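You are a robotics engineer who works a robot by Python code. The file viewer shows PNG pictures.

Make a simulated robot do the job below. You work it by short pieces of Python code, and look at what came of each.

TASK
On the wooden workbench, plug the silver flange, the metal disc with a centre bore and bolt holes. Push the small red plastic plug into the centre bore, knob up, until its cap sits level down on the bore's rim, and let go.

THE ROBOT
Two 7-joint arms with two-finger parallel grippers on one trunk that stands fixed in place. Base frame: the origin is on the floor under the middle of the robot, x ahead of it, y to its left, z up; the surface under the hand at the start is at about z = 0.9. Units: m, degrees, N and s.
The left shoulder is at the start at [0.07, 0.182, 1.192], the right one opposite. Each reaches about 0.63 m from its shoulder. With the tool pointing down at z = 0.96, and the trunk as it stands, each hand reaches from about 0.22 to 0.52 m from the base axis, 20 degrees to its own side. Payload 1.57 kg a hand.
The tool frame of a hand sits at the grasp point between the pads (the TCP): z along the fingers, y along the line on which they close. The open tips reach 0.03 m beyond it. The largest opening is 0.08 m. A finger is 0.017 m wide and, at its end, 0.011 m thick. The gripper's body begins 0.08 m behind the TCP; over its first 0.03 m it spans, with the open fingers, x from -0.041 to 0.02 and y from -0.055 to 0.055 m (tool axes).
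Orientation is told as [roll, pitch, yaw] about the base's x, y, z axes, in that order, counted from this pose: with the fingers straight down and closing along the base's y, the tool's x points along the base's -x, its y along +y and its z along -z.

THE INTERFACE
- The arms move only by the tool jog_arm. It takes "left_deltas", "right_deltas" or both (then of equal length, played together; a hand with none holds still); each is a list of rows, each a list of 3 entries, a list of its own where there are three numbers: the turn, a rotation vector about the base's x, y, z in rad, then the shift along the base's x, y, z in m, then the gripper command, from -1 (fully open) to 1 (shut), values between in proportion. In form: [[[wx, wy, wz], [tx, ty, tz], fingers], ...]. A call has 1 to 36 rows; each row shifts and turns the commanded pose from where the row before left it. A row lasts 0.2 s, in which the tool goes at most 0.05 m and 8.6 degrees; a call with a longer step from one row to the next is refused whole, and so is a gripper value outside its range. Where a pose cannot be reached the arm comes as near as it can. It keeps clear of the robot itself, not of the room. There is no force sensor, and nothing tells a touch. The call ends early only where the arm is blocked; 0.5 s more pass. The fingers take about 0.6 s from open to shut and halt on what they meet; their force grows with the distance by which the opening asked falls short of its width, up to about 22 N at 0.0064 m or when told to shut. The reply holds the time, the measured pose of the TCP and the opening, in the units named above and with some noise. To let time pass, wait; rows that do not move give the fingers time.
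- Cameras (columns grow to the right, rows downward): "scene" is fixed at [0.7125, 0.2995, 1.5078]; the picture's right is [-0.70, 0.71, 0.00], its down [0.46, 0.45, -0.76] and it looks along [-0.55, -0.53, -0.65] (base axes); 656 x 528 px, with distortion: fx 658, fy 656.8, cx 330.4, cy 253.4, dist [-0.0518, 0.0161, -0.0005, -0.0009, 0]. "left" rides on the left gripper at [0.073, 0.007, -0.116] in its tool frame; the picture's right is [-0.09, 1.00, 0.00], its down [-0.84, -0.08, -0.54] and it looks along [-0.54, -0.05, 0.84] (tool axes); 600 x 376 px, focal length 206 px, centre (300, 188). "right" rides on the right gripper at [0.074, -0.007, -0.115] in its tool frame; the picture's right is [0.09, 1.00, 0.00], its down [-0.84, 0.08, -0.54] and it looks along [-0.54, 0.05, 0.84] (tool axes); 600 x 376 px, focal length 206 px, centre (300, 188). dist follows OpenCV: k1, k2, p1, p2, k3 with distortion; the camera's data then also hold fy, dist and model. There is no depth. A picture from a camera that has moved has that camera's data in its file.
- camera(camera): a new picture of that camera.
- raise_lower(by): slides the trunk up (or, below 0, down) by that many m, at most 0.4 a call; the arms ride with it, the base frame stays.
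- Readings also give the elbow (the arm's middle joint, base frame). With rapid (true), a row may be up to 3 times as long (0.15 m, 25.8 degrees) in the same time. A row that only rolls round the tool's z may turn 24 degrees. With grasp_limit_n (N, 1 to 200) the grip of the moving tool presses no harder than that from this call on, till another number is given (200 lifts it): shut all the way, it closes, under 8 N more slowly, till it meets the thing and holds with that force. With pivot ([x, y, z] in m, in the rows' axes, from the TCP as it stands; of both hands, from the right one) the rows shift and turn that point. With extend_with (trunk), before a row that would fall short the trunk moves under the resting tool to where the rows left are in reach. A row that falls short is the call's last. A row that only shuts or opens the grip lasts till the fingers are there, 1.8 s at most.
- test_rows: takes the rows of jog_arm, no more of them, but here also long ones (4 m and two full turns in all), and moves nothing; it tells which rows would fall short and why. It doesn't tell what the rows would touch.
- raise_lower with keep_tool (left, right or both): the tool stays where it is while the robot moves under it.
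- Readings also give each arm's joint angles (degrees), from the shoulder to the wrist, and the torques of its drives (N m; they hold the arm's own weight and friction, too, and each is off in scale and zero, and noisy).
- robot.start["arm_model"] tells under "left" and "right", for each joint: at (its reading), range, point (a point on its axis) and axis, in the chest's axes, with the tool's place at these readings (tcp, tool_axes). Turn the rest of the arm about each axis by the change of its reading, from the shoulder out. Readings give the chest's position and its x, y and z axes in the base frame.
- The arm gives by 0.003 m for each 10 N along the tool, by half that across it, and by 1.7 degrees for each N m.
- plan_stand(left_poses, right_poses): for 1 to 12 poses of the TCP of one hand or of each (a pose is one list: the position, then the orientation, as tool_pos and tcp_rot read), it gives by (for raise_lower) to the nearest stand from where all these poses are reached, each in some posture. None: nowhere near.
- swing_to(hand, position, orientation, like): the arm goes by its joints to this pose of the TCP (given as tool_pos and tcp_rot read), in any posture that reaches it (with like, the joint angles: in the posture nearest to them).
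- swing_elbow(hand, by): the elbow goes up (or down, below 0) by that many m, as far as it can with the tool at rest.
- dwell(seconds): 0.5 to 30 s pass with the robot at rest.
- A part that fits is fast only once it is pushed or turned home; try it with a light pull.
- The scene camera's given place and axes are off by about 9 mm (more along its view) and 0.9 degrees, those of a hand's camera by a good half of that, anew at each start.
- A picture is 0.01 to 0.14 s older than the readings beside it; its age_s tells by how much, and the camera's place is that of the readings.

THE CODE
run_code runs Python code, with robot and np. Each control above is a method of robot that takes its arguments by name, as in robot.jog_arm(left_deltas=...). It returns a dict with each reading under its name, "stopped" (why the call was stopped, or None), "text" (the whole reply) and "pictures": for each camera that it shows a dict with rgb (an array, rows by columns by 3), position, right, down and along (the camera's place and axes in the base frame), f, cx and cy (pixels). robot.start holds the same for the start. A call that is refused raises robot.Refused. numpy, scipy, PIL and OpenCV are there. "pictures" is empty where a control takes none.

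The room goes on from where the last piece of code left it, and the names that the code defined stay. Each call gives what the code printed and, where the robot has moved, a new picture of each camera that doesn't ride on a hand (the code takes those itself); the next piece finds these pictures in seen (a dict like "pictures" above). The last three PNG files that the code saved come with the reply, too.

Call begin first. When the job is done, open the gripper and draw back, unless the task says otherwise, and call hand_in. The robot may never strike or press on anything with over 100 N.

Request:
begin()

```text
The code runs in /workdir/runs/start0.
clock: 0.0
left_tool_pos: [0.4121, 0.0668, 1.1909]
left_tcp_rot: [0.0, 0.0, 0.0]
left_width: 0.0799
left_joint angles: [122.6, 0.1, -92.5, 33.7, -68.8, 115.2, -142.3]
left_joint torques: [6.73, 0.45, 1.61, -1.3, -0.01, -0.02, -0.01]
left_elbow: [0.2555, 0.1575, 1.3099]
right_tool_pos: [0.3937, -0.2569, 1.187]
right_tcp_rot: [0.1, 0.1, 0.0]
right_width: 0.0797
right_joint angles: [129.4, 38.5, -103.7, 59.0, -69.1, 115.3, -158.5]
right_joint torques: [5.92, -2.01, 2.58, -1.41, 0.05, -0.02, 0.0]
right_elbow: [0.2165, -0.3028, 1.305]
trunk travel left (down, up): [-0.829, 0.111]
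chest position: [0.0028, -0.0011, 1.1924]
chest axes: [[1.0, -0.0004, -0.0031], [0.0004, 1.0, 0.0011], [0.0031, -0.0011, 1.0]]
at 0 s; pictures: scene
```

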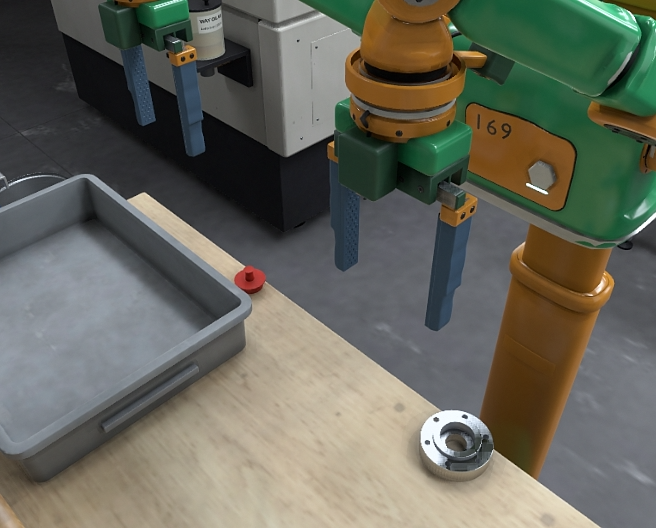

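```python
from PIL import Image
import cv2
print(robot.start.keys())
for k,v in robot.start.items():
    if k not in('pictures','text'): print(k,v)
for c,p in robot.start['pictures'].items():
    print(c,{k:v for k,v in p.items() if k!='rgb'})
L=robot.camera(camera='left'); R=robot.camera(camera='right')
for r,n in ((L,'left'),(R,'right')):
    p=r['pictures'][n]; print({k:v for k,v in p.items() if k!='rgb'})
    Image.fromarray(p['rgb']).resize((1200,752),Image.LANCZOS).save(n+'.png')
s=robot.start['pictures']['scene']['rgb']
a=Image.fromarray(s).crop((210,240,290,320)).resize((640,640),Image.BICUBIC)
b=Image.fromarray(s).crop((405,395,505,495)).resize((640,640),Image.BICUBIC)
Image.fromarray(np.hstack([a,b])).save('crop.png')
```

```text
dict_keys(['stopped', 'text', 'clock', 'left_tool_pos', 'left_tcp_rot', 'left_width', 'left_joint angles', 'left_joint torques', 'left_elbow', 'right_tool_pos', 'right_tcp_rot', 'right_width', 'right_joint angles', 'right_joint torques', 'right_elbow', 'trunk travel left (down, up)', 'chest position', 'chest axes', 'pictures', 'arm_model'])
stopped None
clock 0.0
left_tool_pos [0.4121, 0.0668, 1.1909]
left_tcp_rot [0.0, 0.0, 0.0]
left_width 0.0799
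left_joint angles [122.6, 0.1, -92.5, 33.7, -68.8, 115.2, -142.3]
left_joint torques [6.73, 0.45, 1.61, -1.3, -0.01, -0.02, -0.01]
left_elbow [0.2555, 0.1575, 1.3099]
right_tool_pos [0.3937, -0.2569, 1.187]
right_tcp_rot [0.1, 0.1, 0.0]
right_width 0.0797
right_joint angles [129.4, 38.5, -103.7, 59.0, -69.1, 115.3, -158.5]
right_joint torques [5.92, -2.01, 2.58, -1.41, 0.05, -0.02, 0.0]
right_elbow [0.2165, -0.3028, 1.305]
trunk travel left (down, up) [-0.829, 0.111]
chest position [0.0028, -0.0011, 1.1924]
chest axes [[1.0, -0.0004, -0.0031], [0.0004, 1.0, 0.0011], [0.0031, -0.0011, 1.0]]
arm_model {'left': {'at': [122.58, 0.1, -92.5, 33.74, -68.76, 115.19, -142.3], 'range': [[-66.0, 170.0], [-23.0, 147.0], [-147.0, 147.0], [2.0, 144.0], [-164.0, 164.0], [-115.0, 115.0], [-172.0, 172.0]], 'point': [[0.0663, 0.131, -0.0001], [0.0663, 0.1833, -0.0002], [0.1214, 0.1834, 0.0353], [0.2505, 0.1614, 0.1172], [0.3065, 0.1444, 0.1524], [0.4043, 0.0686, 0.2114], [0.4046, 0.0685, 0.1564]], 'axis': [[0.0, -1.0, 0.0011], [-0.541, 0.0009, 0.841], [-0.841, -0.0024, -0.541], [0.5405, 0.0428, -0.8403], [-0.7133, 0.5529, -0.4306], [0.6117, 0.7911, 0.0025], [-0.0059, 0.0014, 1.0]], 'slides': [False, False, False, False, False, False, False], 'tcp': [0.4056, 0.0683, 0.0014], 'tool_axes': [[-1.0, 0.0001, -0.0059], [0.0001, 1.0, -0.0014], [0.0059, -0.0014, -1.0]]}, 'right': {'at': [129.45, 38.48, -103.67, 58.99, -69.14, 115.28, -158.5], 'range': [[-66.0, 170.0], [-23.0, 147.0], [-147.0, 147.0], [2.0, 144.0], [-164.0, 164.0], [-115.0, 115.0], [-172.0, 172.0]], 'point': [[0.0663, -0.1285, 0.0001], [0.0663, -0.1808, 0.0002], [0.1058, -0.2215, 0.033], [0.2118, -0.2995, 0.1139], [0.2703, -0.2988, 0.149], [0.3854, -0.2533, 0.2081], [0.3857, -0.2534, 0.1531]], 'axis': [[0.0, -1.0, 0.0011], [0.6377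, -0.0008, -0.7702], [0.6029, -0.6218, 0.4999], [-0.5064, 0.1859, 0.842], [0.839, 0.3318, 0.4313], [-0.3664, 0.9305, -0.003], [0.0055, -0.0011, -1.0]], 'slides': [False, False, False, False, False, False, False], 'tcp': [0.3865, -0.2536, -0.0019], 'tool_axes': [[-1.0, 0.0001, -0.0055], [0.0001, 1.0, -0.0011], [0.0055, -0.0011, -1.0]]}}
scene {'position': array([0.7125, 0.2995, 1.5078]), 'right': array([-0.6994,  0.7147,  0.    ]), 'down': array([ 0.4613,  0.4514, -0.7639]), 'along': array([-0.546 , -0.5342, -0.6454]), 'f': 658.0, 'cx': 330.4, 'cy': 253.4, 'fy': 656.8, 'dist': array([-0.0518,  0.0161, -0.0005, -0.0009,  0.    ]), 'model': 'radial', 'age_s': 0.061}
right {'position': array([ 0.3207, -0.2638,  1.3022]), 'right': array([-0.0914,  0.9958,  0.001 ]), 'down': array([0.8379, 0.0765, 0.5404]), 'along': array([ 0.538 ,  0.0503, -0.8414]), 'f': 206.3, 'cx': 300.0, 'cy': 188.0, 'age_s': 0.019}
left {'position': array([0.341 , 0.0712, 1.3058]), 'right': array([9.280e-02, 9.957e-01, 3.000e-04]), 'down': array([ 0.8367, -0.0782,  0.542 ]), 'along': array([ 0.5397, -0.05  , -0.8404]), 'f': 206.3, 'cx': 300.0, 'cy': 188.0, 'age_s': 0.024}
{'position': array([0.341 , 0.0712, 1.3058]), 'right': array([9.280e-02, 9.957e-01, 3.000e-04]), 'down': array([ 0.8367, -0.0782,  0.542 ]), 'along': array([ 0.5397, -0.05  , -0.8404]), 'f': 206.3, 'cx': 300.0, 'cy': 188.0, 'age_s': 0.024}
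{'position': array([ 0.3207, -0.2638,  1.3022]), 'right': array([-0.0914,  0.9958,  0.001 ]), 'down': array([0.8379, 0.0765, 0.5404]), 'along': array([ 0.538 ,  0.0503, -0.8414]), 'f': 206.3, 'cx': 300.0, 'cy': 188.0, 'age_s': 0.019}
at 0 s; pictures: left.png, right.png, crop.png
```

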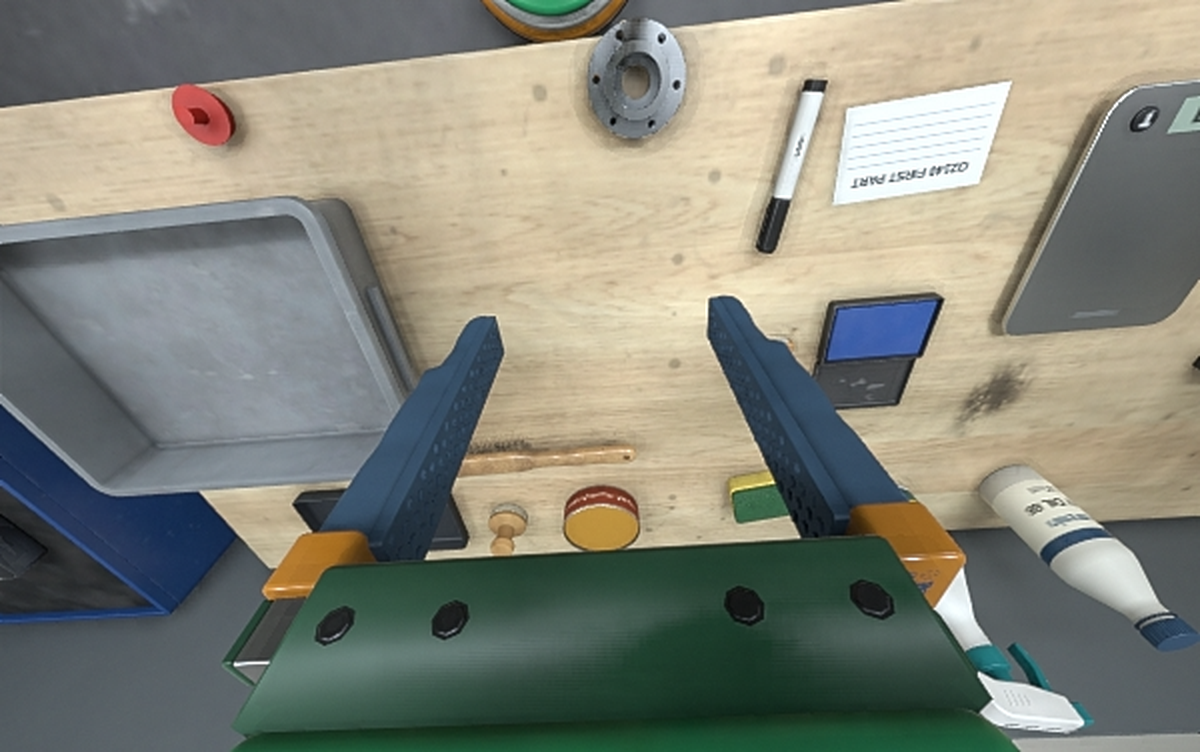

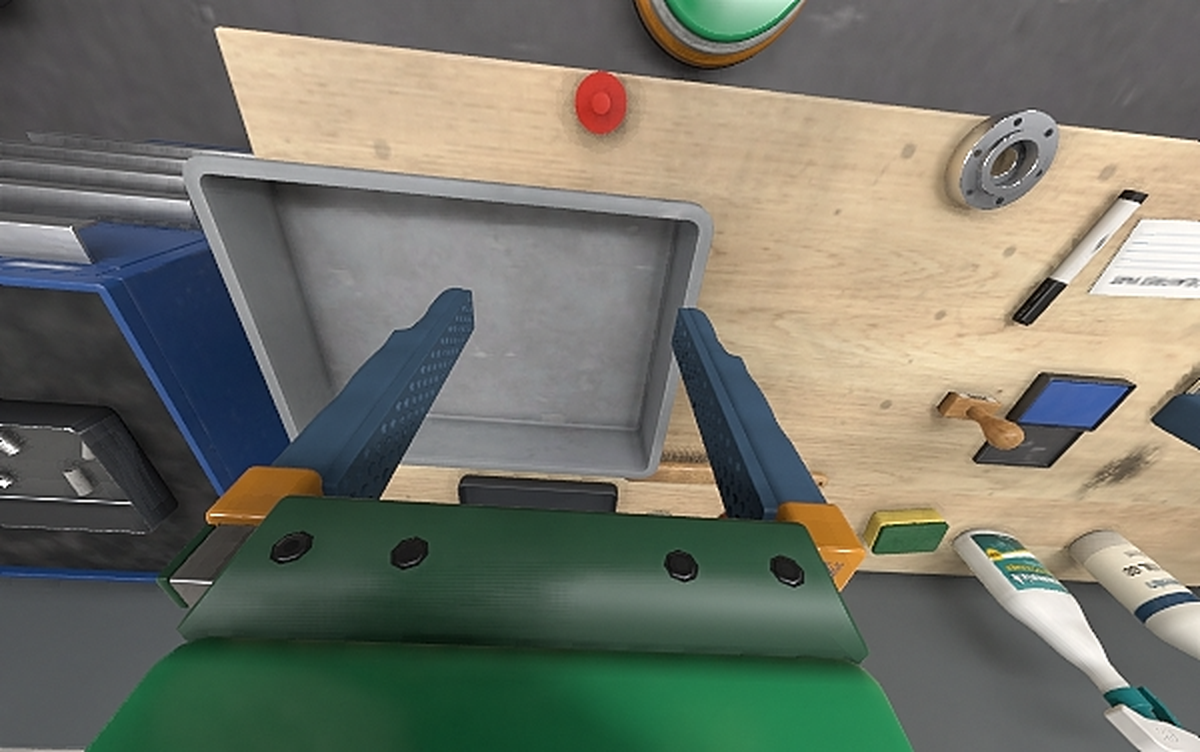

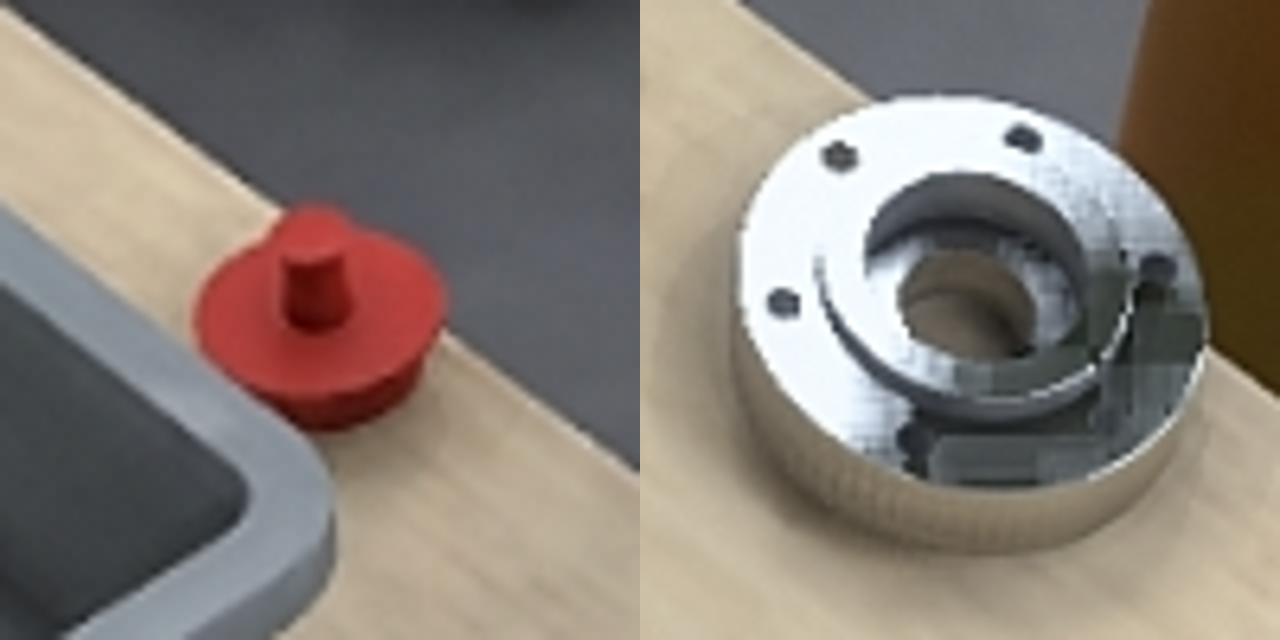

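```python
def ray(p,u,v):
    fy=p.get('fy',p['f'])
    if 'dist' in p and p['dist'] is not None:
        K=np.array([[p['f'],0,p['cx']],[0,fy,p['cy']],[0,0,1.]])
        x,y=cv2.undistortPoints(np.array([[[u,v]]],float),K,np.array(p['dist'],float))[0,0]
    else:
        x,y=(u-p['cx'])/p['f'],(v-p['cy'])/fy
    d=x*np.array(p['right'])+y*np.array(p['down'])+np.array(p['along'])
    return np.array(p['position'],float),d/np.linalg.norm(d)
def onz(p,u,v,z):
    o,d=ray(p,u,v); return o+d*(z-o[2])/d[2]
def tri(rs):
    A=np.zeros((3,3));b=np.zeros(3)
    for o,d in rs:
        M=np.eye(3)-np.outer(d,d);A+=M;b+=M@o
    X=np.linalg.solve(A,b)
    return X,[round(float(np.linalg.norm(np.cross(X-o,d))),4) for o,d in rs]
def proj(p,X):
    X=np.atleast_2d(X)-np.array(p['position'])
    z=X@np.array(p['along']);x=X@np.array(p['right'])/z;y=X@np.array(p['down'])/z
    if 'dist' in p and p['dist'] is not None:
        k1,k2,p1,p2,k3=p['dist'];r2=x*x+y*y;g=1+k1*r2+k2*r2**2+k3*r2**3
        x,y=x*g+2*p1*x*y+p2*(r2+2*x*x),y*g+p1*(r2+2*y*y)+2*p2*x*y
    return np.stack([p['cx']+p['f']*x,p['cy']+p.get('fy',p['f'])*y],1)
S0=robot.start['pictures']['scene'];L0=L['pictures']['left'];R0=R['pictures']['right']
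print('plug',tri([ray(S0,250,279),ray(L0,101.5,57.5),ray(R0,300.5,51)]))
print('flange',tri([ray(S0,457,438),ray(L0,318.5,39.5),ray(R0,505,79.5)]))
print('knot',tri([ray(S0,399,407),ray(L0,270,46),ray(R0,454,75.5)]))
for z in (0.9,0.92):
  print(z,onz(S0,250,279,z),onz(L0,101.5,57.5,z),onz(R0,300.5,51,z))
  print(z,onz(S0,457,438,z),onz(L0,318.5,39.5,z),onz(R0,505,79.5,z))
print('tray corner',tri([ray(S0,247,305),ray(L0,150,100),ray(R0,353,104)]))
```

```text
plug (array([ 0.31153332, -0.26014549,  0.8909052 ]), [0.0079, 0.0041, 0.0041])
flange (array([0.3212509 , 0.10497618, 0.88972985]), [0.0044, 0.002, 0.0024])
knot (array([0.32254531, 0.02331004, 0.87169862]), [0.0054, 0.0026, 0.0035])
0.9 [ 0.31417276 -0.24417643  0.9       ] [ 0.31395935 -0.25746915  0.9       ] [ 0.31444874 -0.26315956  0.9       ]
0.9 [0.32379099 0.11044244 0.9       ] [0.32310743 0.10272034 0.9       ] [0.32302339 0.09368549 0.9       ]
0.92 [ 0.32727994 -0.22628645  0.92      ] [ 0.31529206 -0.24127058  0.92      ] [ 0.31475959 -0.2631914   0.92      ]
0.92 [0.33658168 0.11666348 0.92      ] [0.32398927 0.10116684 0.92      ] [0.32290786 0.07590899 0.92      ]
tray corner (array([ 0.37846788, -0.17194104,  0.94847329]), [0.0033, 0.0032, 0.0002])
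at 0 s; pictures: none, as the robot has not moved
```

```python
from scipy.spatial.transform import Rotation as Rot
R_ZERO=np.diag([-1.,1,-1])
state=dict(robot.start)
grip={'left':-1.,'right':-1.}
def upd(r):
    for k,v in r.items():
        if k not in('pictures',): state[k]=v
    return r
def RR(rpy): return Rot.from_euler('xyz',rpy,degrees=True)
cmd={h:[np.array(state[h+'_tool_pos']),RR(state[h+'_tcp_rot'])] for h in('left','right')}
def rows_to(h,pos,rpy=None,step=0.03,astep=6,g=None,frm=None):
    p0,r0=frm if frm else cmd[h]
    r1=r0 if rpy is None else (rpy if isinstance(rpy,Rot) else RR(rpy))
    w=(r1*r0.inv()).as_rotvec();d=np.array(pos)-p0
    n=max(1,int(np.ceil(max(np.linalg.norm(d)/step,np.degrees(np.linalg.norm(w))/astep))))
    g=grip[h] if g is None else g
    return [[(w/n).tolist(),(d/n).tolist(),float(g)] for _ in range(n)],r1
def show(h):
    print(h,state[h+'_tool_pos'],state[h+'_tcp_rot'],'w',state[h+'_width'],'q',state[h+'_joint angles'],'stopped',state['stopped'])
def move(h,pos,rpy=None,step=0.03,astep=6,g=None,quiet=False,**kw):
    frm=[np.array(state[h+'_tool_pos']),RR(state[h+'_tcp_rot'])] if kw.pop('meas',False) else None
    rows,r1=rows_to(h,pos,rpy,step,astep,g,frm)
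    if g is not None: grip[h]=g
    for i in range(0,len(rows),36):
        r=upd(robot.jog_arm(**{h+'_deltas':rows[i:i+36]},**kw))
        if r['stopped']: print(r['text']);break
    cmd[h]=[np.array(pos,float),r1]
    if r['stopped']: cmd[h]=[np.array(state[h+'_tool_pos']),RR(state[h+'_tcp_rot'])]
    if not quiet: show(h)
    return r
shots=[]
def snap(c,name=None,scale=2):
    r=upd(robot.camera(camera=c));p=dict(r['pictures'][c]);p['cam']=c
    for h in('left','right'):
        p[h+'_pos']=np.array(r.get(h+'_tool_pos',state[h+'_tool_pos']));p[h+'_rot']=np.array(r.get(h+'_tcp_rot',state[h+'_tcp_rot']))
    shots.append(p)
    if name:
        im=Image.fromarray(p['rgb']);im.resize((im.width*scale,im.height*scale),Image.LANCZOS).save(name)
    return p
print(L['text'])
print(robot.plan_stand(right_poses=[[0.312,-0.26,0.92,0,0,0],[0.312,-0.26,1.05,0,0,0],[0.32,0.105,0.93,0,0,0],[0.32,0.105,1.02,0,0,0]])['text'])
rows=[[[0,0,0],[-0.08,0,-0.17],-1],[[0,0,0],[0,0,-0.1],-1],[[0,0,0],[0,0,0.1],-1],[[0,0,0],[0.008,0.362,0],-1],[[0,0,0],[0,0,-0.09],-1]]
print(robot.test_rows(right_deltas=rows)['text'])
```

```text
taken
by: 0.0
every row is in reach
at 0 s; pictures: scene
```

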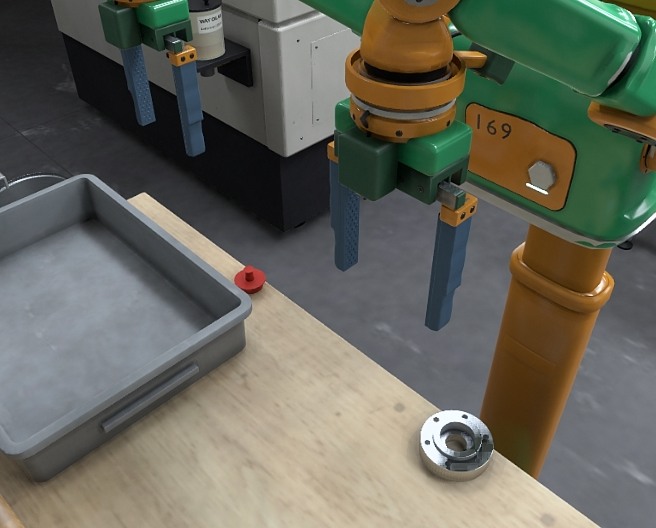

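```python
move('left',[0.38,0.36,1.15],[0,0,0])
move('right',[0.312,-0.26,1.05],[0,0,0])
pa=snap('right','a.png')
move('right',[0.312,-0.26,0.99],[0,0,0])
pb=snap('right','b.png')
print({k:v for k,v in pb.items() if k!='rgb'})
```

```text
left [0.3807, 0.3383, 1.1525] [0.1, 0.1, -0.1] w 0.0799 q [126.9, 52.6, -104.5, 61.4, -77.8, 113.8, -171.6] stopped None
right [0.3121, -0.2599, 1.0511] [-0.2, -0.1, -0.1] w 0.0797 q [123.6, 71.5, -110.3, 116.5, -75.9, 95.7, -136.0] stopped None
right [0.3104, -0.2598, 0.99] [-0.2, 0.0, 0.0] w 0.0797 q [117.0, 72.6, -118.6, 119.8, -84.8, 83.8, -135.0] stopped None
{'position': array([ 0.2366, -0.2658,  1.1051]), 'right': array([-0.0919,  0.9958, -0.0021]), 'down': array([0.8367, 0.0784, 0.542 ]), 'along': array([ 0.5398,  0.048 , -0.8404]), 'f': 206.3, 'cx': 300.0, 'cy': 188.0, 'age_s': 0.021, 'cam': 'right', 'left_pos': array([0.3808, 0.3386, 1.1526]), 'left_rot': array([0. , 0.1, 0. ]), 'right_pos': array([ 0.3104, -0.2598,  0.99  ]), 'right_rot': array([-0.2,  0. ,  0. ])}
at 7 s; pictures: scene, a.png, b.png
```

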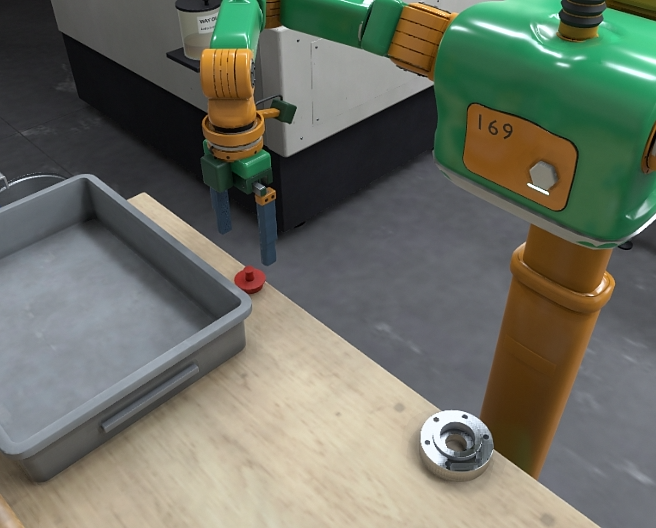

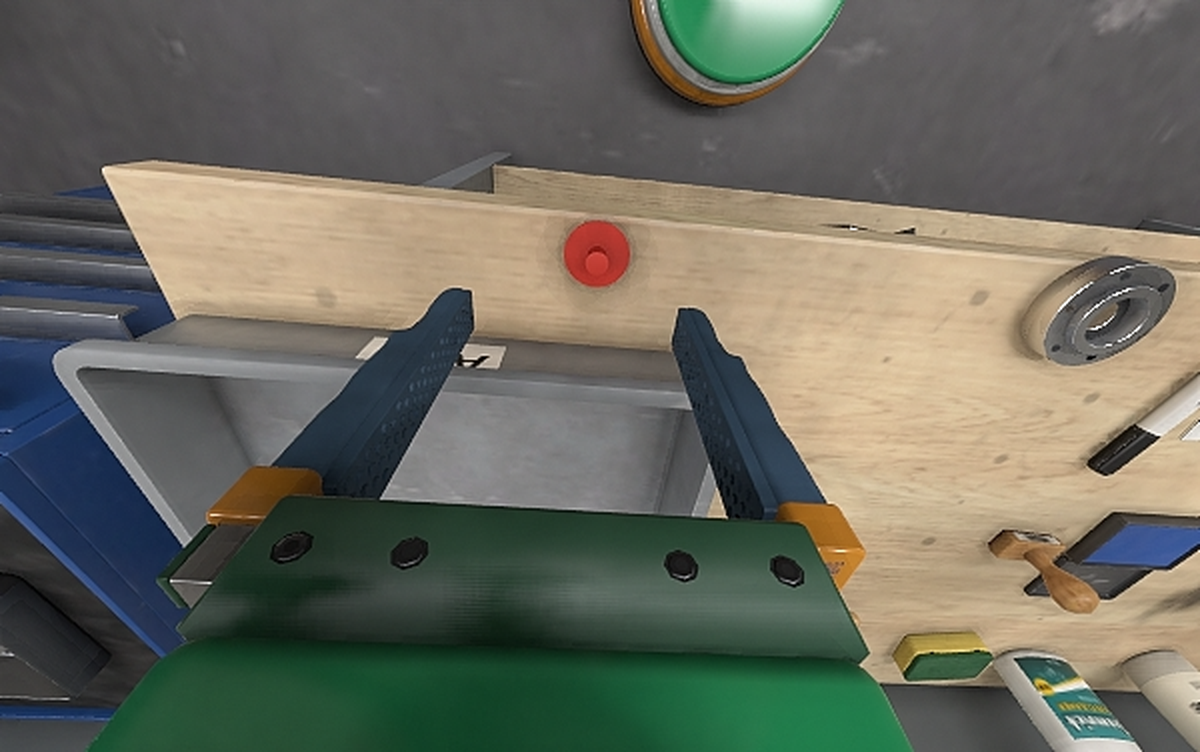

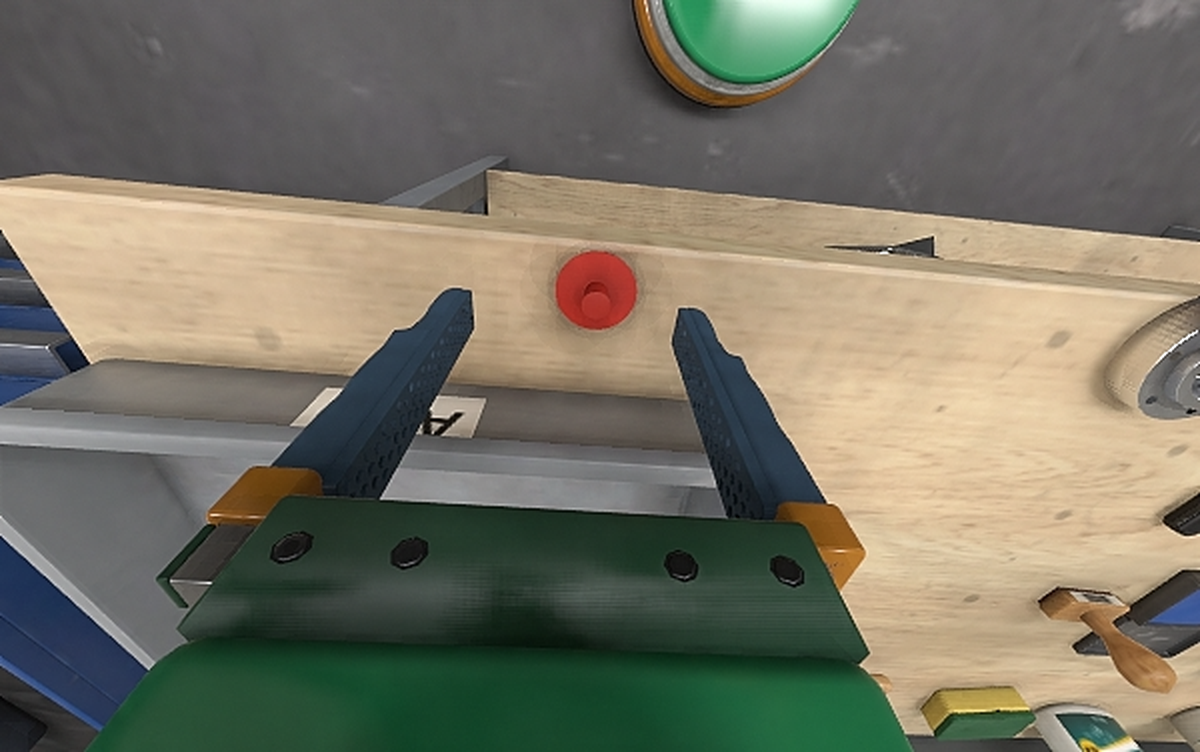

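```python
cmd['left']=[np.array(state['left_tool_pos']),RR(state['left_tcp_rot'])]
views=[pa,pb]
plan=[([0.31,-0.26,1.0],[0,0,35]),([0.29,-0.20,1.0],[0,0,35]),([0.29,-0.31,1.0],[0,0,0]),([0.31,-0.26,1.0],[0,0,-30]),([0.31,-0.19,1.02],[0,0,-30]),([0.36,-0.26,1.03],[0,0,0]),([0.30,-0.26,1.0],[0,-20,0]),([0.31,-0.26,1.0],[0,0,0])]
ims=[]
for pos,rpy in plan:
    r=move('right',pos,rpy,meas=True)
    robot.dwell(seconds=0.5)
    p=snap('right');views.append(p);ims.append(p['rgb'])
Image.fromarray(np.vstack([np.hstack(ims[i:i+2]) for i in range(0,8,2)])).save('a.png')
```

```text
right [0.31, -0.2577, 1.0012] [0.2, 0.1, 35.0] w 0.0797 q [116.1, 72.8, -114.7, 119.6, -83.2, 86.7, -170.1] stopped None
right [0.2901, -0.2025, 0.9997] [-0.2, -0.2, 34.8] w 0.0797 q [117.1, 64.1, -115.4, 130.3, -82.0, 81.9, -151.7] stopped None
right [0.2898, -0.3067, 0.999] [0.2, -0.1, 0.4] w 0.0797 q [118.5, 86.0, -114.9, 119.2, -86.5, 91.9, -147.5] stopped None
right [0.3114, -0.2602, 1.0013] [-0.2, -0.1, -30.3] w 0.0797 q [119.7, 72.5, -118.7, 119.3, -82.8, 85.7, -105.4] stopped None
right [0.3101, -0.1906, 1.019] [0.0, -0.1, -30.1] w 0.0797 q [119.6, 57.8, -115.0, 123.3, -77.0, 82.2, -88.6] stopped None
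right [0.3608, -0.2608, 1.0285] [0.3, 0.3, 0.2] w 0.0797 q [116.5, 61.8, -112.5, 101.3, -77.6, 88.8, -143.3] stopped None
right [0.2978, -0.2605, 1.0022] [-0.1, -20.4, 0.0] w 0.0797 q [117.1, 94.3, -114.1, 144.4, -104.7, 80.4, -128.6] stopped None
right [0.31, -0.2586, 0.9996] [-0.4, 0.4, 0.0] w 0.0797 q [117.4, 72.4, -117.0, 119.7, -83.5, 85.9, -134.9] stopped None
at 23 s; pictures: scene, a.png
```

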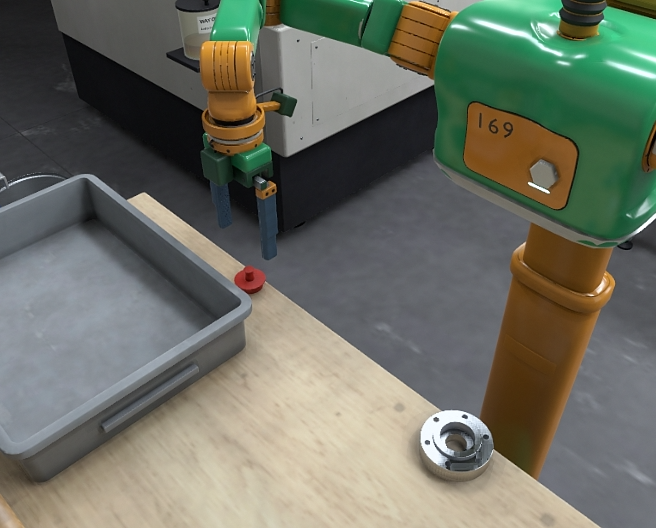

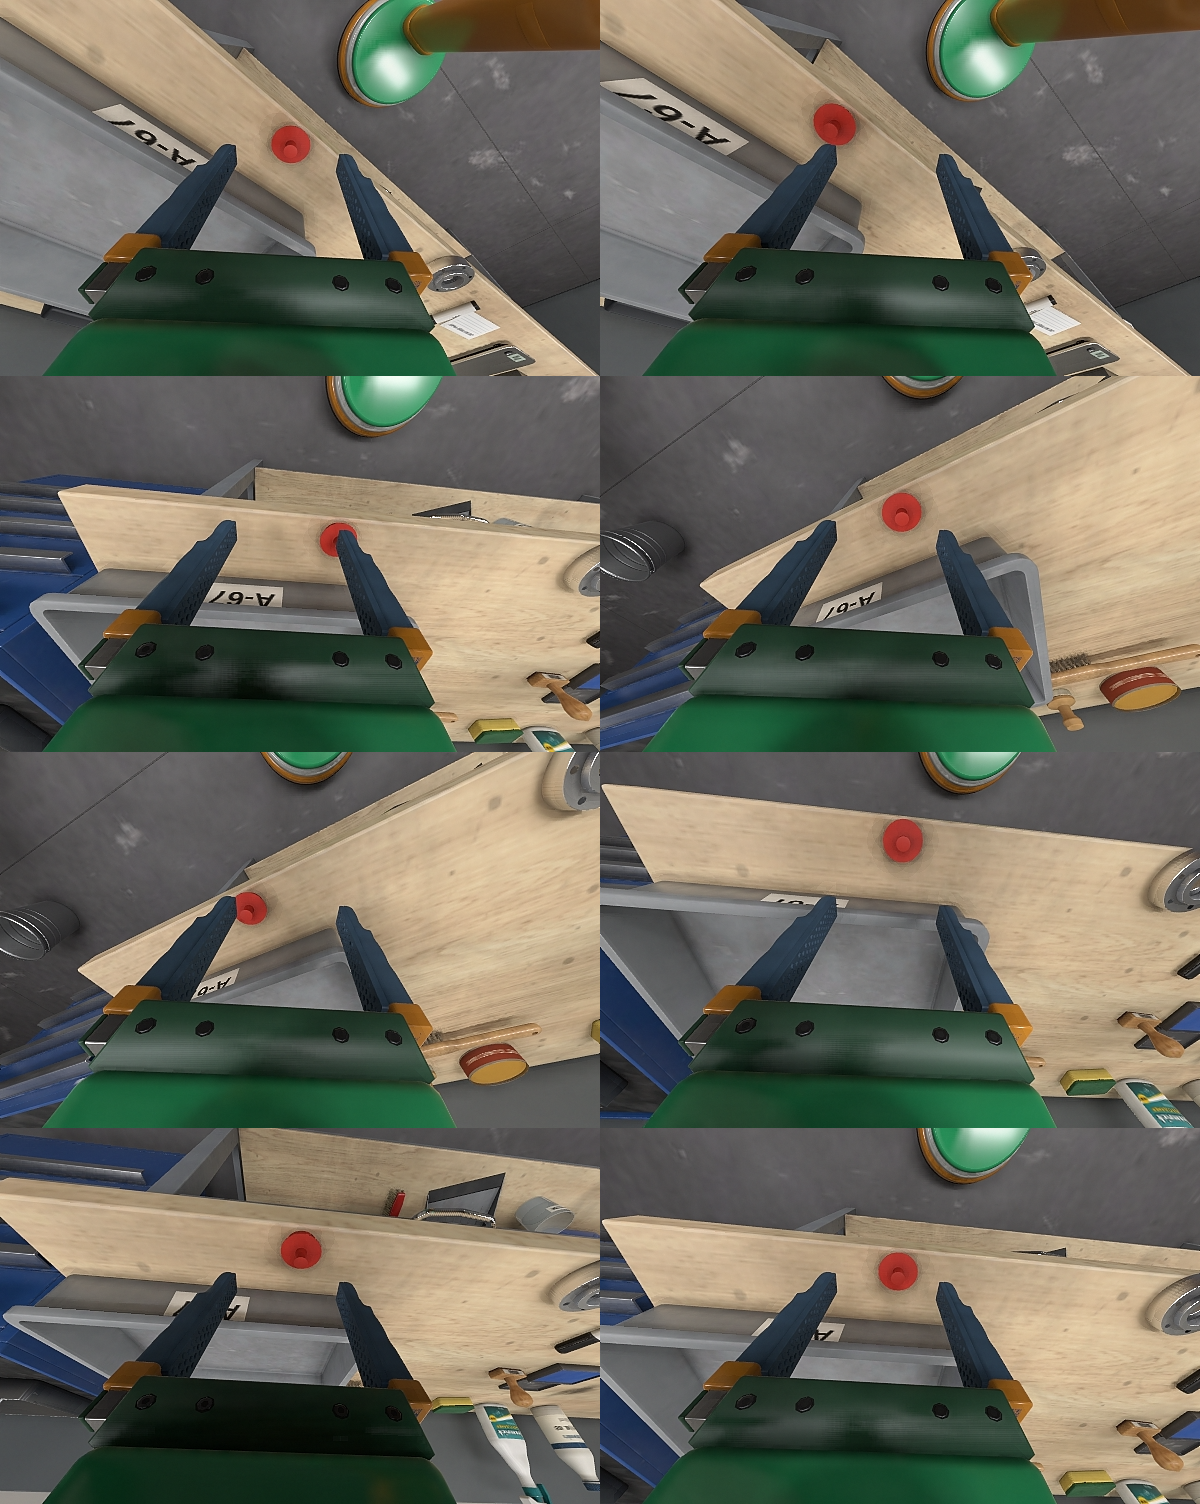

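```python
fviews=[]
plan=[([0.32,-0.06,1.02],[0,0,0]),([0.32,0.105,1.0],[0,0,0]),([0.32,0.105,1.0],[0,0,35]),([0.32,0.105,0.97],[0,0,70]),([0.32,0.105,0.96],[0,0,20]),([0.37,0.105,0.97],[0,0,0]),([0.34,0.105,0.97],[0,0,-25]),([0.32,0.105,0.96],[0,0,0])]
ims=[]
for pos,rpy in plan:
    r=move('right',pos,rpy,meas=True)
    if r['stopped']: break
    robot.dwell(seconds=0.5)
    p=snap('right');fviews.append(p);ims.append(p['rgb'])
while len(ims)<8: ims.append(ims[0]*0)
Image.fromarray(np.vstack([np.hstack(ims[i:i+2]) for i in range(0,8,2)])).save('a.png')
```

```text
right [0.32, -0.0624, 1.0185] [0.1, 0.2, 0.1] w 0.0797 q [114.0, 24.7, -107.3, 110.3, -71.5, 76.5, -99.9] stopped None
right [0.3207, 0.1081, 1.0007] [0.1, 0.1, 0.1] w 0.0797 q [104.5, -19.7, -102.8, 64.0, -69.8, 80.4, -99.5] stopped None
right [0.3188, 0.1044, 1.002] [-0.1, -0.3, 34.7] w 0.0797 q [102.8, -17.7, -100.1, 67.2, -73.5, 81.9, -132.0] stopped None
right [0.3199, 0.1045, 0.9687] [0.2, 0.0, 70.3] w 0.0797 q [96.3, -18.4, -101.6, 65.5, -78.7, 80.1, -168.0] stopped None
right [0.3194, 0.1049, 0.9614] [0.1, -0.1, 19.8] w 0.0797 q [100.0, -19.3, -106.9, 66.3, -73.1, 75.5, -117.6] stopped None
right [0.3581, 0.1055, 0.9676] [-0.4, -0.2, 4.3] w 0.0797 q [89.5, -23.0, -92.2, 46.3, -89.4, 88.4, -115.0] stopped None
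clock: 38.1
left_tool_pos: [0.3798, 0.3391, 1.1527]
left_tcp_rot: [0.0, 0.1, 0.0]
left_width: 0.0799
left_joint angles: [126.7, 51.6, -102.7, 59.6, -78.7, 115.4, -172.0]
left_joint torques: [5.76, -2.4, 2.76, -0.49, 0.02, -0.03, 0.03]
left_elbow: [0.1962, 0.3401, 1.2711]
right_tool_pos: [0.3485, 0.1049, 0.9684]
right_tcp_rot: [0.1, -0.3, -12.4]
right_width: 0.0797
right_joint angles: [89.9, -20.2, -92.1, 53.9, -89.3, 88.0, -93.5]
right_joint torques: [6.25, -0.08, 2.87, -0.39, 0.08, 0.01, 0.04]
right_elbow: [0.2679, -0.0852, 1.184]
right joints allow a turn about the tool's z of: [260.0, -70.0]
trunk travel left (down, up): [-0.824, 0.116]
chest position: [0.0029, 0.0024, 1.1869]
chest axes: [[1.0, 0.0, -0.003], [0.0, 1.0, -0.0022], [0.003, 0.0022, 1.0]]
stopped in row 5 (left hand): the arm was blocked (arm near the robot's body); the commanded pose is now the measured one
right [0.3485, 0.1049, 0.9684] [0.1, -0.3, -12.4] w 0.0797 q [89.9, -20.2, -92.1, 53.9, -89.3, 88.0, -93.5] stopped stopped in row 5 (left hand): the arm was blocked (arm near the robot's body); the commanded pose is now the measured one
at 38 s; pictures: scene, a.png
```

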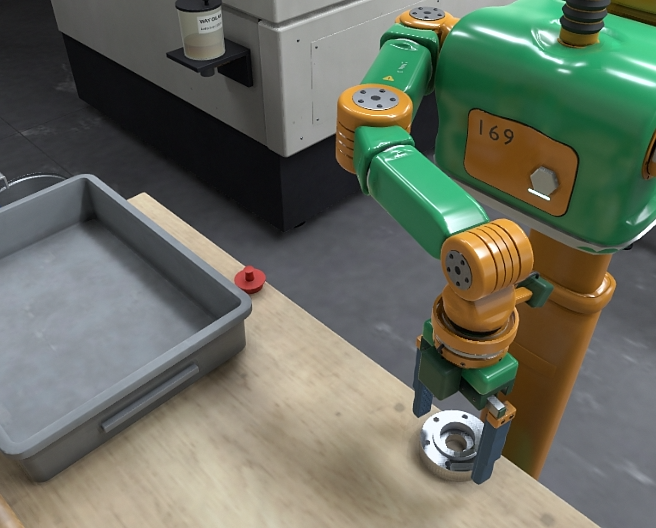

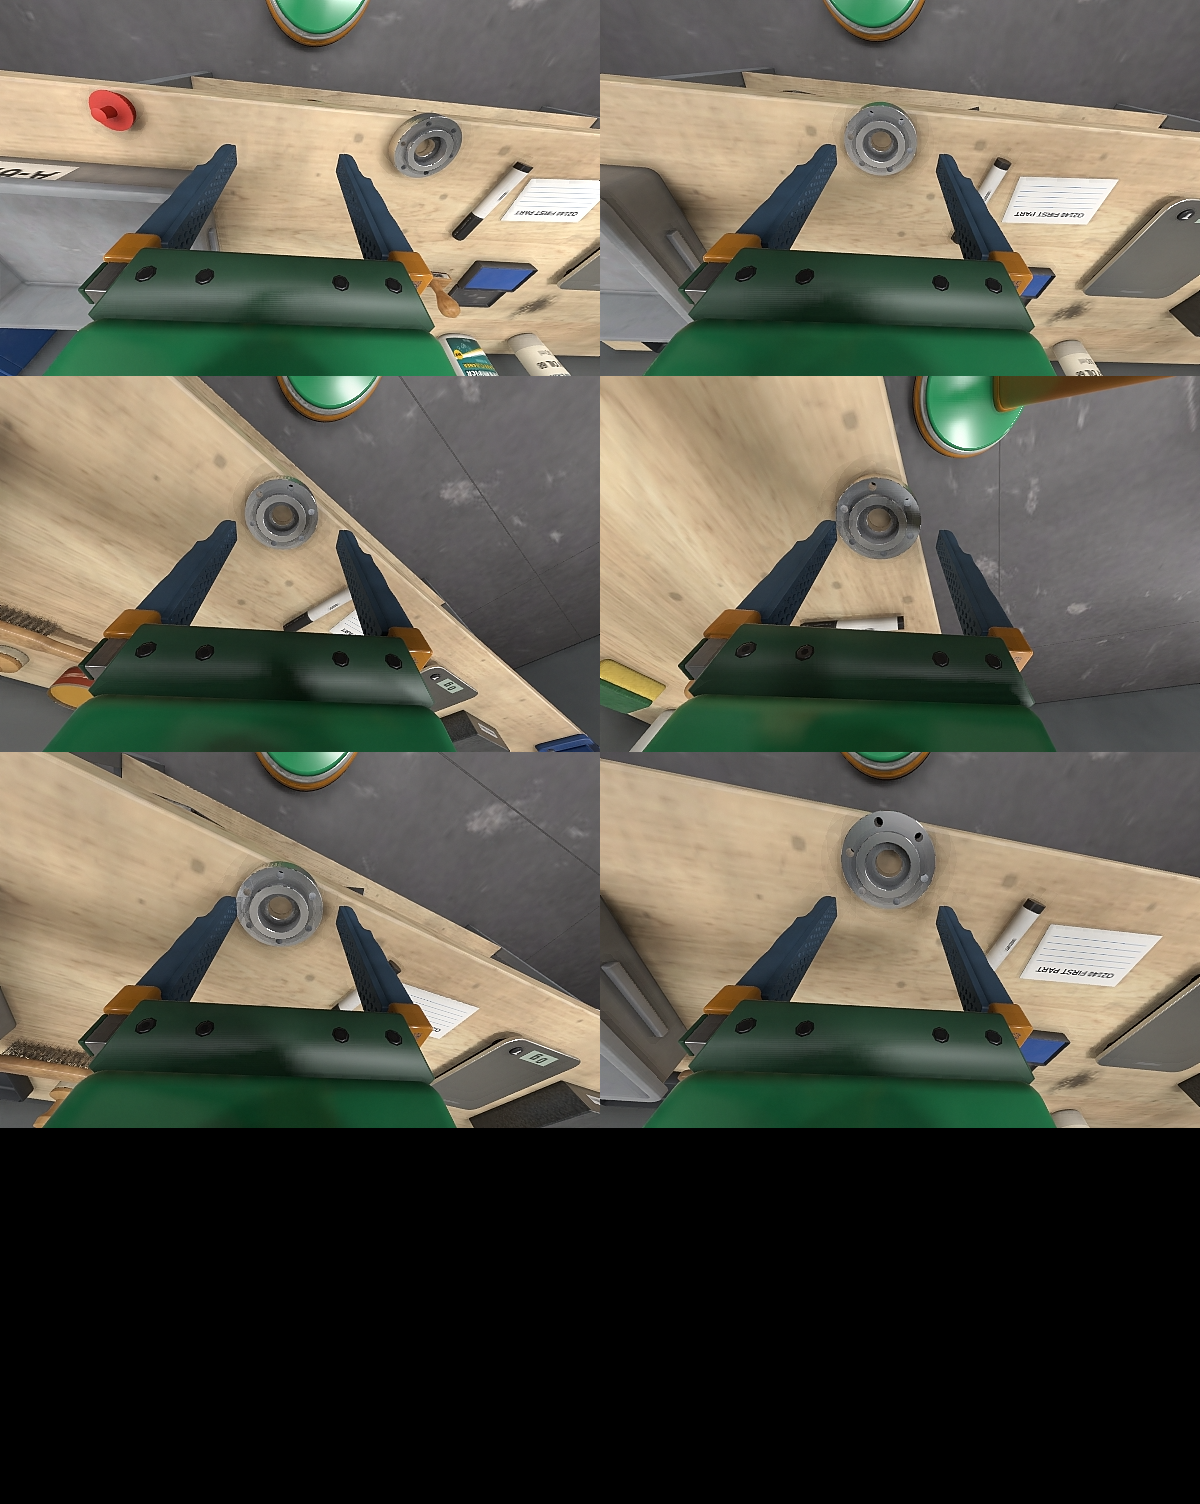

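```python
print(robot.test_rows(left_deltas=[[[0,0,0.7],[0.02,-0.01,-0.06],-1]])['text'])
move('left',[0.40,0.33,1.09],[0,0,40],meas=True)
move('right',[0.32,0.105,0.98],[0,0,10],meas=True)
robot.dwell(seconds=0.5)
p=snap('right');fviews.append(p)
allv=views+fviews+[R0]
# nominal mount from data
def Tool(p,h='right'):
    return RR(p[h+'_rot']).as_matrix()@R_ZERO, p[h+'_pos']
for p in (views+fviews)[::3]:
    Rt,t=Tool(p);C=np.stack([p['right'],p['down'],p['along']],1)
    print((Rt.T@(p['position']-t)).round(4),(Rt.T@C).T.round(4).ravel())
sift=cv2.SIFT_create(contrastThreshold=0.012)
mask=np.full((376,600),255,np.uint8)
cv2.fillPoly(mask,[np.array([[30,376],[70,285],[105,230],[180,165],[222,138],[243,140],[243,170],[200,245],[355,252],[330,175],[333,148],[355,148],[378,176],[415,245],[440,275],[465,376]],np.int32)],0)
feats=[]
for p in allv:
    g=cv2.cvtColor(p['rgb'],cv2.COLOR_RGB2GRAY)
    kp,de=sift.detectAndCompute(g,mask);feats.append((np.array([k.pt for k in kp]),de))
print([len(f[0]) for f in feats])
def crop(p,u,v,r=40,s=8):
    return np.array(Image.fromarray(p['rgb']).crop((u-r,v-r,u+r,v+r)).resize((2*r*s,2*r*s),Image.BICUBIC))
Image.fromarray(np.vstack([np.hstack([crop(views[1],298,145,30,10),crop(fviews[0],112,110,30,10)]),np.hstack([crop(fviews[4],280,152,50,6),crop(fviews[5],288,108,50,6)])])).save('a.png')
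```

```text
every row is in reach
left [0.4012, 0.3282, 1.0899] [0.2, 0.2, 39.8] w 0.0799 q [117.3, 53.6, -104.3, 66.3, -78.7, 103.9, -128.0] stopped None
right [0.3171, 0.106, 0.9808] [0.0, 0.1, 9.8] w 0.0797 q [91.6, -17.5, -90.7, 66.3, -88.1, 89.4, -106.0] stopped None
[ 0.0754 -0.0075 -0.1145] [ 9.170e-02  9.957e-01 -9.000e-04 -8.355e-01  7.650e-02 -5.440e-01
 -5.418e-01  5.070e-02  8.391e-01]
[ 0.0741 -0.0058 -0.1147] [ 0.0927  0.9957 -0.002  -0.8358  0.0767 -0.5436 -0.5411  0.0522  0.8394]
[ 0.0743 -0.0071 -0.1137] [ 9.090e-02  9.959e-01  9.000e-04 -8.376e-01  7.700e-02 -5.409e-01
 -5.389e-01  4.850e-02  8.410e-01]
[ 0.0747 -0.0081 -0.115 ] [ 0.0925  0.9957  0.0016 -0.8354  0.0785 -0.5438 -0.5417  0.0491  0.8392]
[ 0.0741 -0.0072 -0.1146] [ 9.070e-02  9.959e-01  4.000e-04 -8.382e-01  7.660e-02 -5.399e-01
 -5.377e-01  4.870e-02  8.417e-01]
[ 0.0739 -0.0073 -0.1149] [ 9.400e-02  9.956e-01  2.000e-04 -8.368e-01  7.920e-02 -5.418e-01
 -5.394e-01  5.080e-02  8.406e-01]
[566, 563, 447, 470, 609, 509, 483, 576, 589, 512, 748, 616, 576, 468, 576, 570, 662, 757]
at 42 s; pictures: scene, a.png
```

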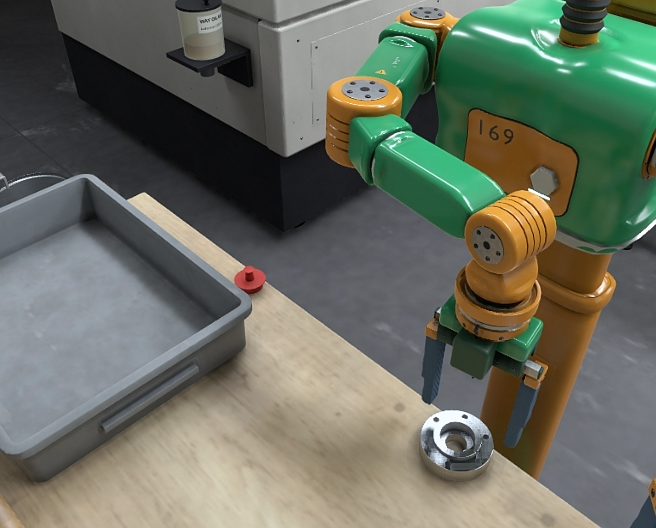

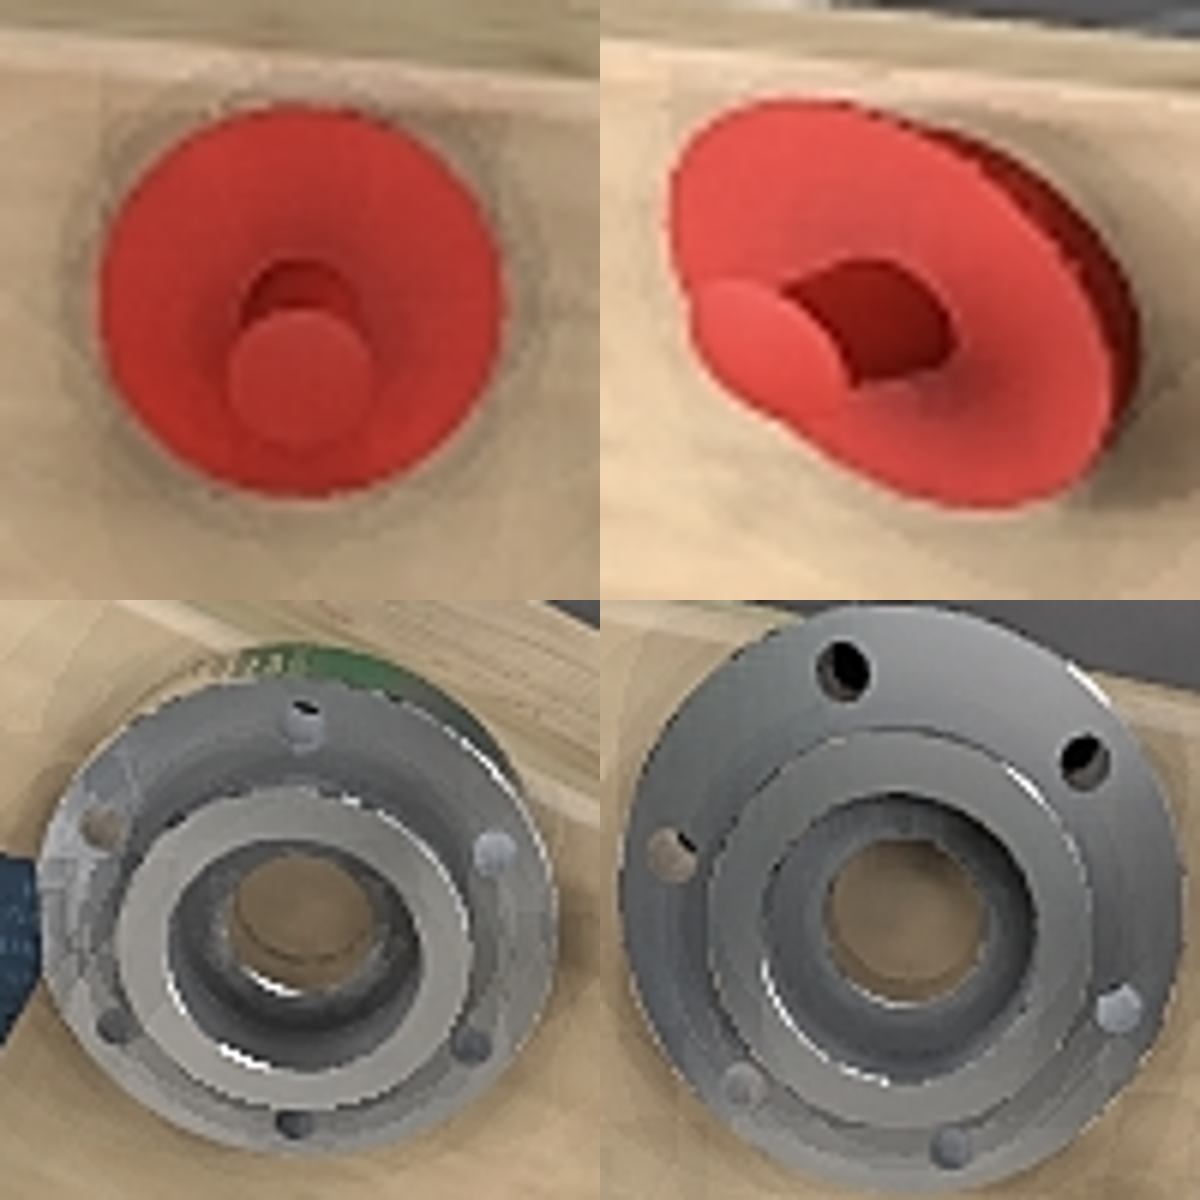

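```python
from scipy.optimize import least_squares
from scipy.sparse import lil_matrix
def CM(p):
    C=np.stack([p['right'],p['down'],p['along']],1).astype(float);U,_,Vt=np.linalg.svd(C);return U@Vt
def corr(p,d,e=None):
    C=CM(p);q=dict(p);pos=np.array(p['position'])+C@d[3:6];C=C@Rot.from_rotvec(d[:3]).as_matrix()
    if e is not None:
        pos=pos+e[3:6];C=Rot.from_rotvec(e[:3]).as_matrix()@C
    q['position']=pos;q['right'],q['down'],q['along']=C.T
    return q
def build_tracks(V,F):
    bf=cv2.BFMatcher();par={}
    def find(a):
        while par.setdefault(a,a)!=a:a=par[a]
        return a
    for i in range(len(V)):
        for j in range(i+1,len(V)):
            for m,n in bf.knnMatch(F[i][1],F[j][1],k=2):
                if m.distance<0.72*n.distance:
                    r1=ray(V[i],*F[i][0][m.queryIdx]);r2=ray(V[j],*F[j][0][m.trainIdx])
                    if np.linalg.norm(np.cross(r1[1],r2[1]))<0.004: continue
                    X,e=tri([r1,r2]);dd=(X-r1[0])@r1[1]
                    if 0.1<dd<2.5 and e[0]/dd<0.008 and X[2]>-0.2: par[find((i,m.queryIdx))]=find((j,m.trainIdx))
    T={}
    for a in list(par):T.setdefault(find(a),[]).append(a)
    out=[]
    for t in T.values():
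        if len(t)>=3 and len(set(a[0] for a in t))==len(t):
            X,e=tri([ray(V[i],*F[i][0][k]) for i,k in t])
            er=max(np.linalg.norm(proj(V[i],X)[0]-F[i][0][k]) for i,k in t)
            if er<5: out.append((X,[(i,F[i][0][k]) for i,k in t]))
    return out
def ba(V,tr,sp=0.0005,sr=0.002):
    nv=len(V);obs=[(i,j,uv) for j,(X,t) in enumerate(tr) for i,uv in t]
    I=np.array([o[0] for o in obs]);J=np.array([o[1] for o in obs]);UV=np.array([o[2] for o in obs])
    C0=np.array([CM(p) for p in V]);P0=np.array([p['position'] for p in V])
    def res(x):
        d=x[:6];e=x[8:8+6*nv].reshape(nv,6);X=x[8+6*nv:].reshape(-1,3)
        P=P0+C0@d[3:]+e[:,3:];C=Rot.from_rotvec(e[:,:3]).as_matrix()@C0@Rot.from_rotvec(d[:3]).as_matrix()
        Y=np.einsum('nij,ni->nj',C[I],X[J]-P[I]);uv=Y[:,:2]/Y[:,2:]*206.3+[300,188]+x[6:8]
        r=((uv-UV)/0.35).ravel();r=np.sign(r)*np.sqrt(2*np.log1p(r*r/2))
        return np.concatenate([r,(e/np.array([sr]*3+[sp]*3)).ravel(),d/np.array([.01]*3+[.004]*3),(x[6:8]+0.25)/0.3])
    x0=np.concatenate([np.zeros(8+6*nv),np.array([t[0] for t in tr]).ravel()])
    S=lil_matrix((len(res(x0)),len(x0)),dtype=int);S[:,:8]=1
    for n,(i,j,_) in enumerate(obs):
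        S[2*n:2*n+2,8+6*i:14+6*i]=1;S[2*n:2*n+2,8+6*nv+3*j:11+6*nv+3*j]=1
    for k in range(6*nv):S[2*len(obs)+k,8+k]=1
    s=least_squares(res,x0,jac_sparsity=S,x_scale='jac',max_nfev=60,tr_options=dict(atol=1e-10,btol=1e-10))
    print('cost',s.cost,len(obs),'med',np.median(np.abs(s.fun[:2*len(obs)]))*0.35,s.nfev)
    return s.x[:6],s.x[6:8],s.x[8:8+6*nv].reshape(nv,6),s.x[8+6*nv:].reshape(-1,3)
import time;t0=time.time()
tr=build_tracks(allv,feats);print(len(tr),time.time()-t0)
dR,cc,E,XX=ba(allv,tr)
print(np.degrees(dR[:3]),dR[3:]*1000,cc,time.time()-t0)
print(np.hstack([np.degrees(E[:,:3]),E[:,3:]*1000]).round(2))
m=(XX[:,2]>0.85)&(XX[:,2]<0.9);print(np.histogram(XX[m,2],bins=np.arange(0.85,0.9,0.002)))
```

```text
511 3.487266778945923
cost 761.3975854521863 2129 med 0.08252283009010063 39
[-0.02438077  0.4752282   0.21643836] [ 7.87901456  8.02482065 -3.96473447] [-0.28762299 -0.15109154] 13.668550252914429
[[ 0.04  0.07  0.07  0.57  0.45  0.26]
 [-0.04 -0.04 -0.03  0.14 -0.03 -0.16]
 [ 0.01 -0.06  0.07  0.04  0.29  0.69]
 [-0.08  0.02 -0.01  0.41 -0.65 -0.13]
 [-0.04 -0.03 -0.06 -0.16 -1.48 -0.04]
 [ 0.04 -0.05  0.08  0.35  0.12 -0.86]
 [-0.01 -0.02 -0.03  0.16  0.36  0.33]
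 [-0.02  0.06  0.08 -0.77  0.16 -0.07]
 [-0.1  -0.01 -0.06 -0.47 -0.12  0.91]
 [ 0.02  0.07  0.    0.37  0.81 -0.5 ]
 [-0.02  0.09  0.1  -0.11 -0.01 -0.18]
 [ 0.12 -0.02 -0.08  0.54 -0.96 -0.39]
 [ 0.04 -0.02  0.   -0.39 -0.13 -0.87]
 [ 0.08 -0.03 -0.07  0.01  0.14 -0.  ]
 [ 0.   -0.03  0.    0.17  0.52  0.02]
 [-0.02  0.06 -0.06  0.17  0.33 -0.26]
 [ 0.08  0.   -0.03 -0.49  0.16  1.3 ]
 [ 0.03 -0.04  0.   -0.53  0.04 -0.03]]
(array([  0,   0,   0,   0,   0,   0,   0,   0,   0,   0,   0,   0,   0,
         0,   0,   0,   1,   1,   0,   1,   1,   4,   7,  38, 203]), array([0.85 , 0.852, 0.854, 0.856, 0.858, 0.86 , 0.862, 0.864, 0.866,
       0.868, 0.87 , 0.872, 0.874, 0.876, 0.878, 0.88 , 0.882, 0.884,
       0.886, 0.888, 0.89 , 0.892, 0.894, 0.896, 0.898, 0.9  ]))
at 42 s; pictures: none, as the robot has not moved
```

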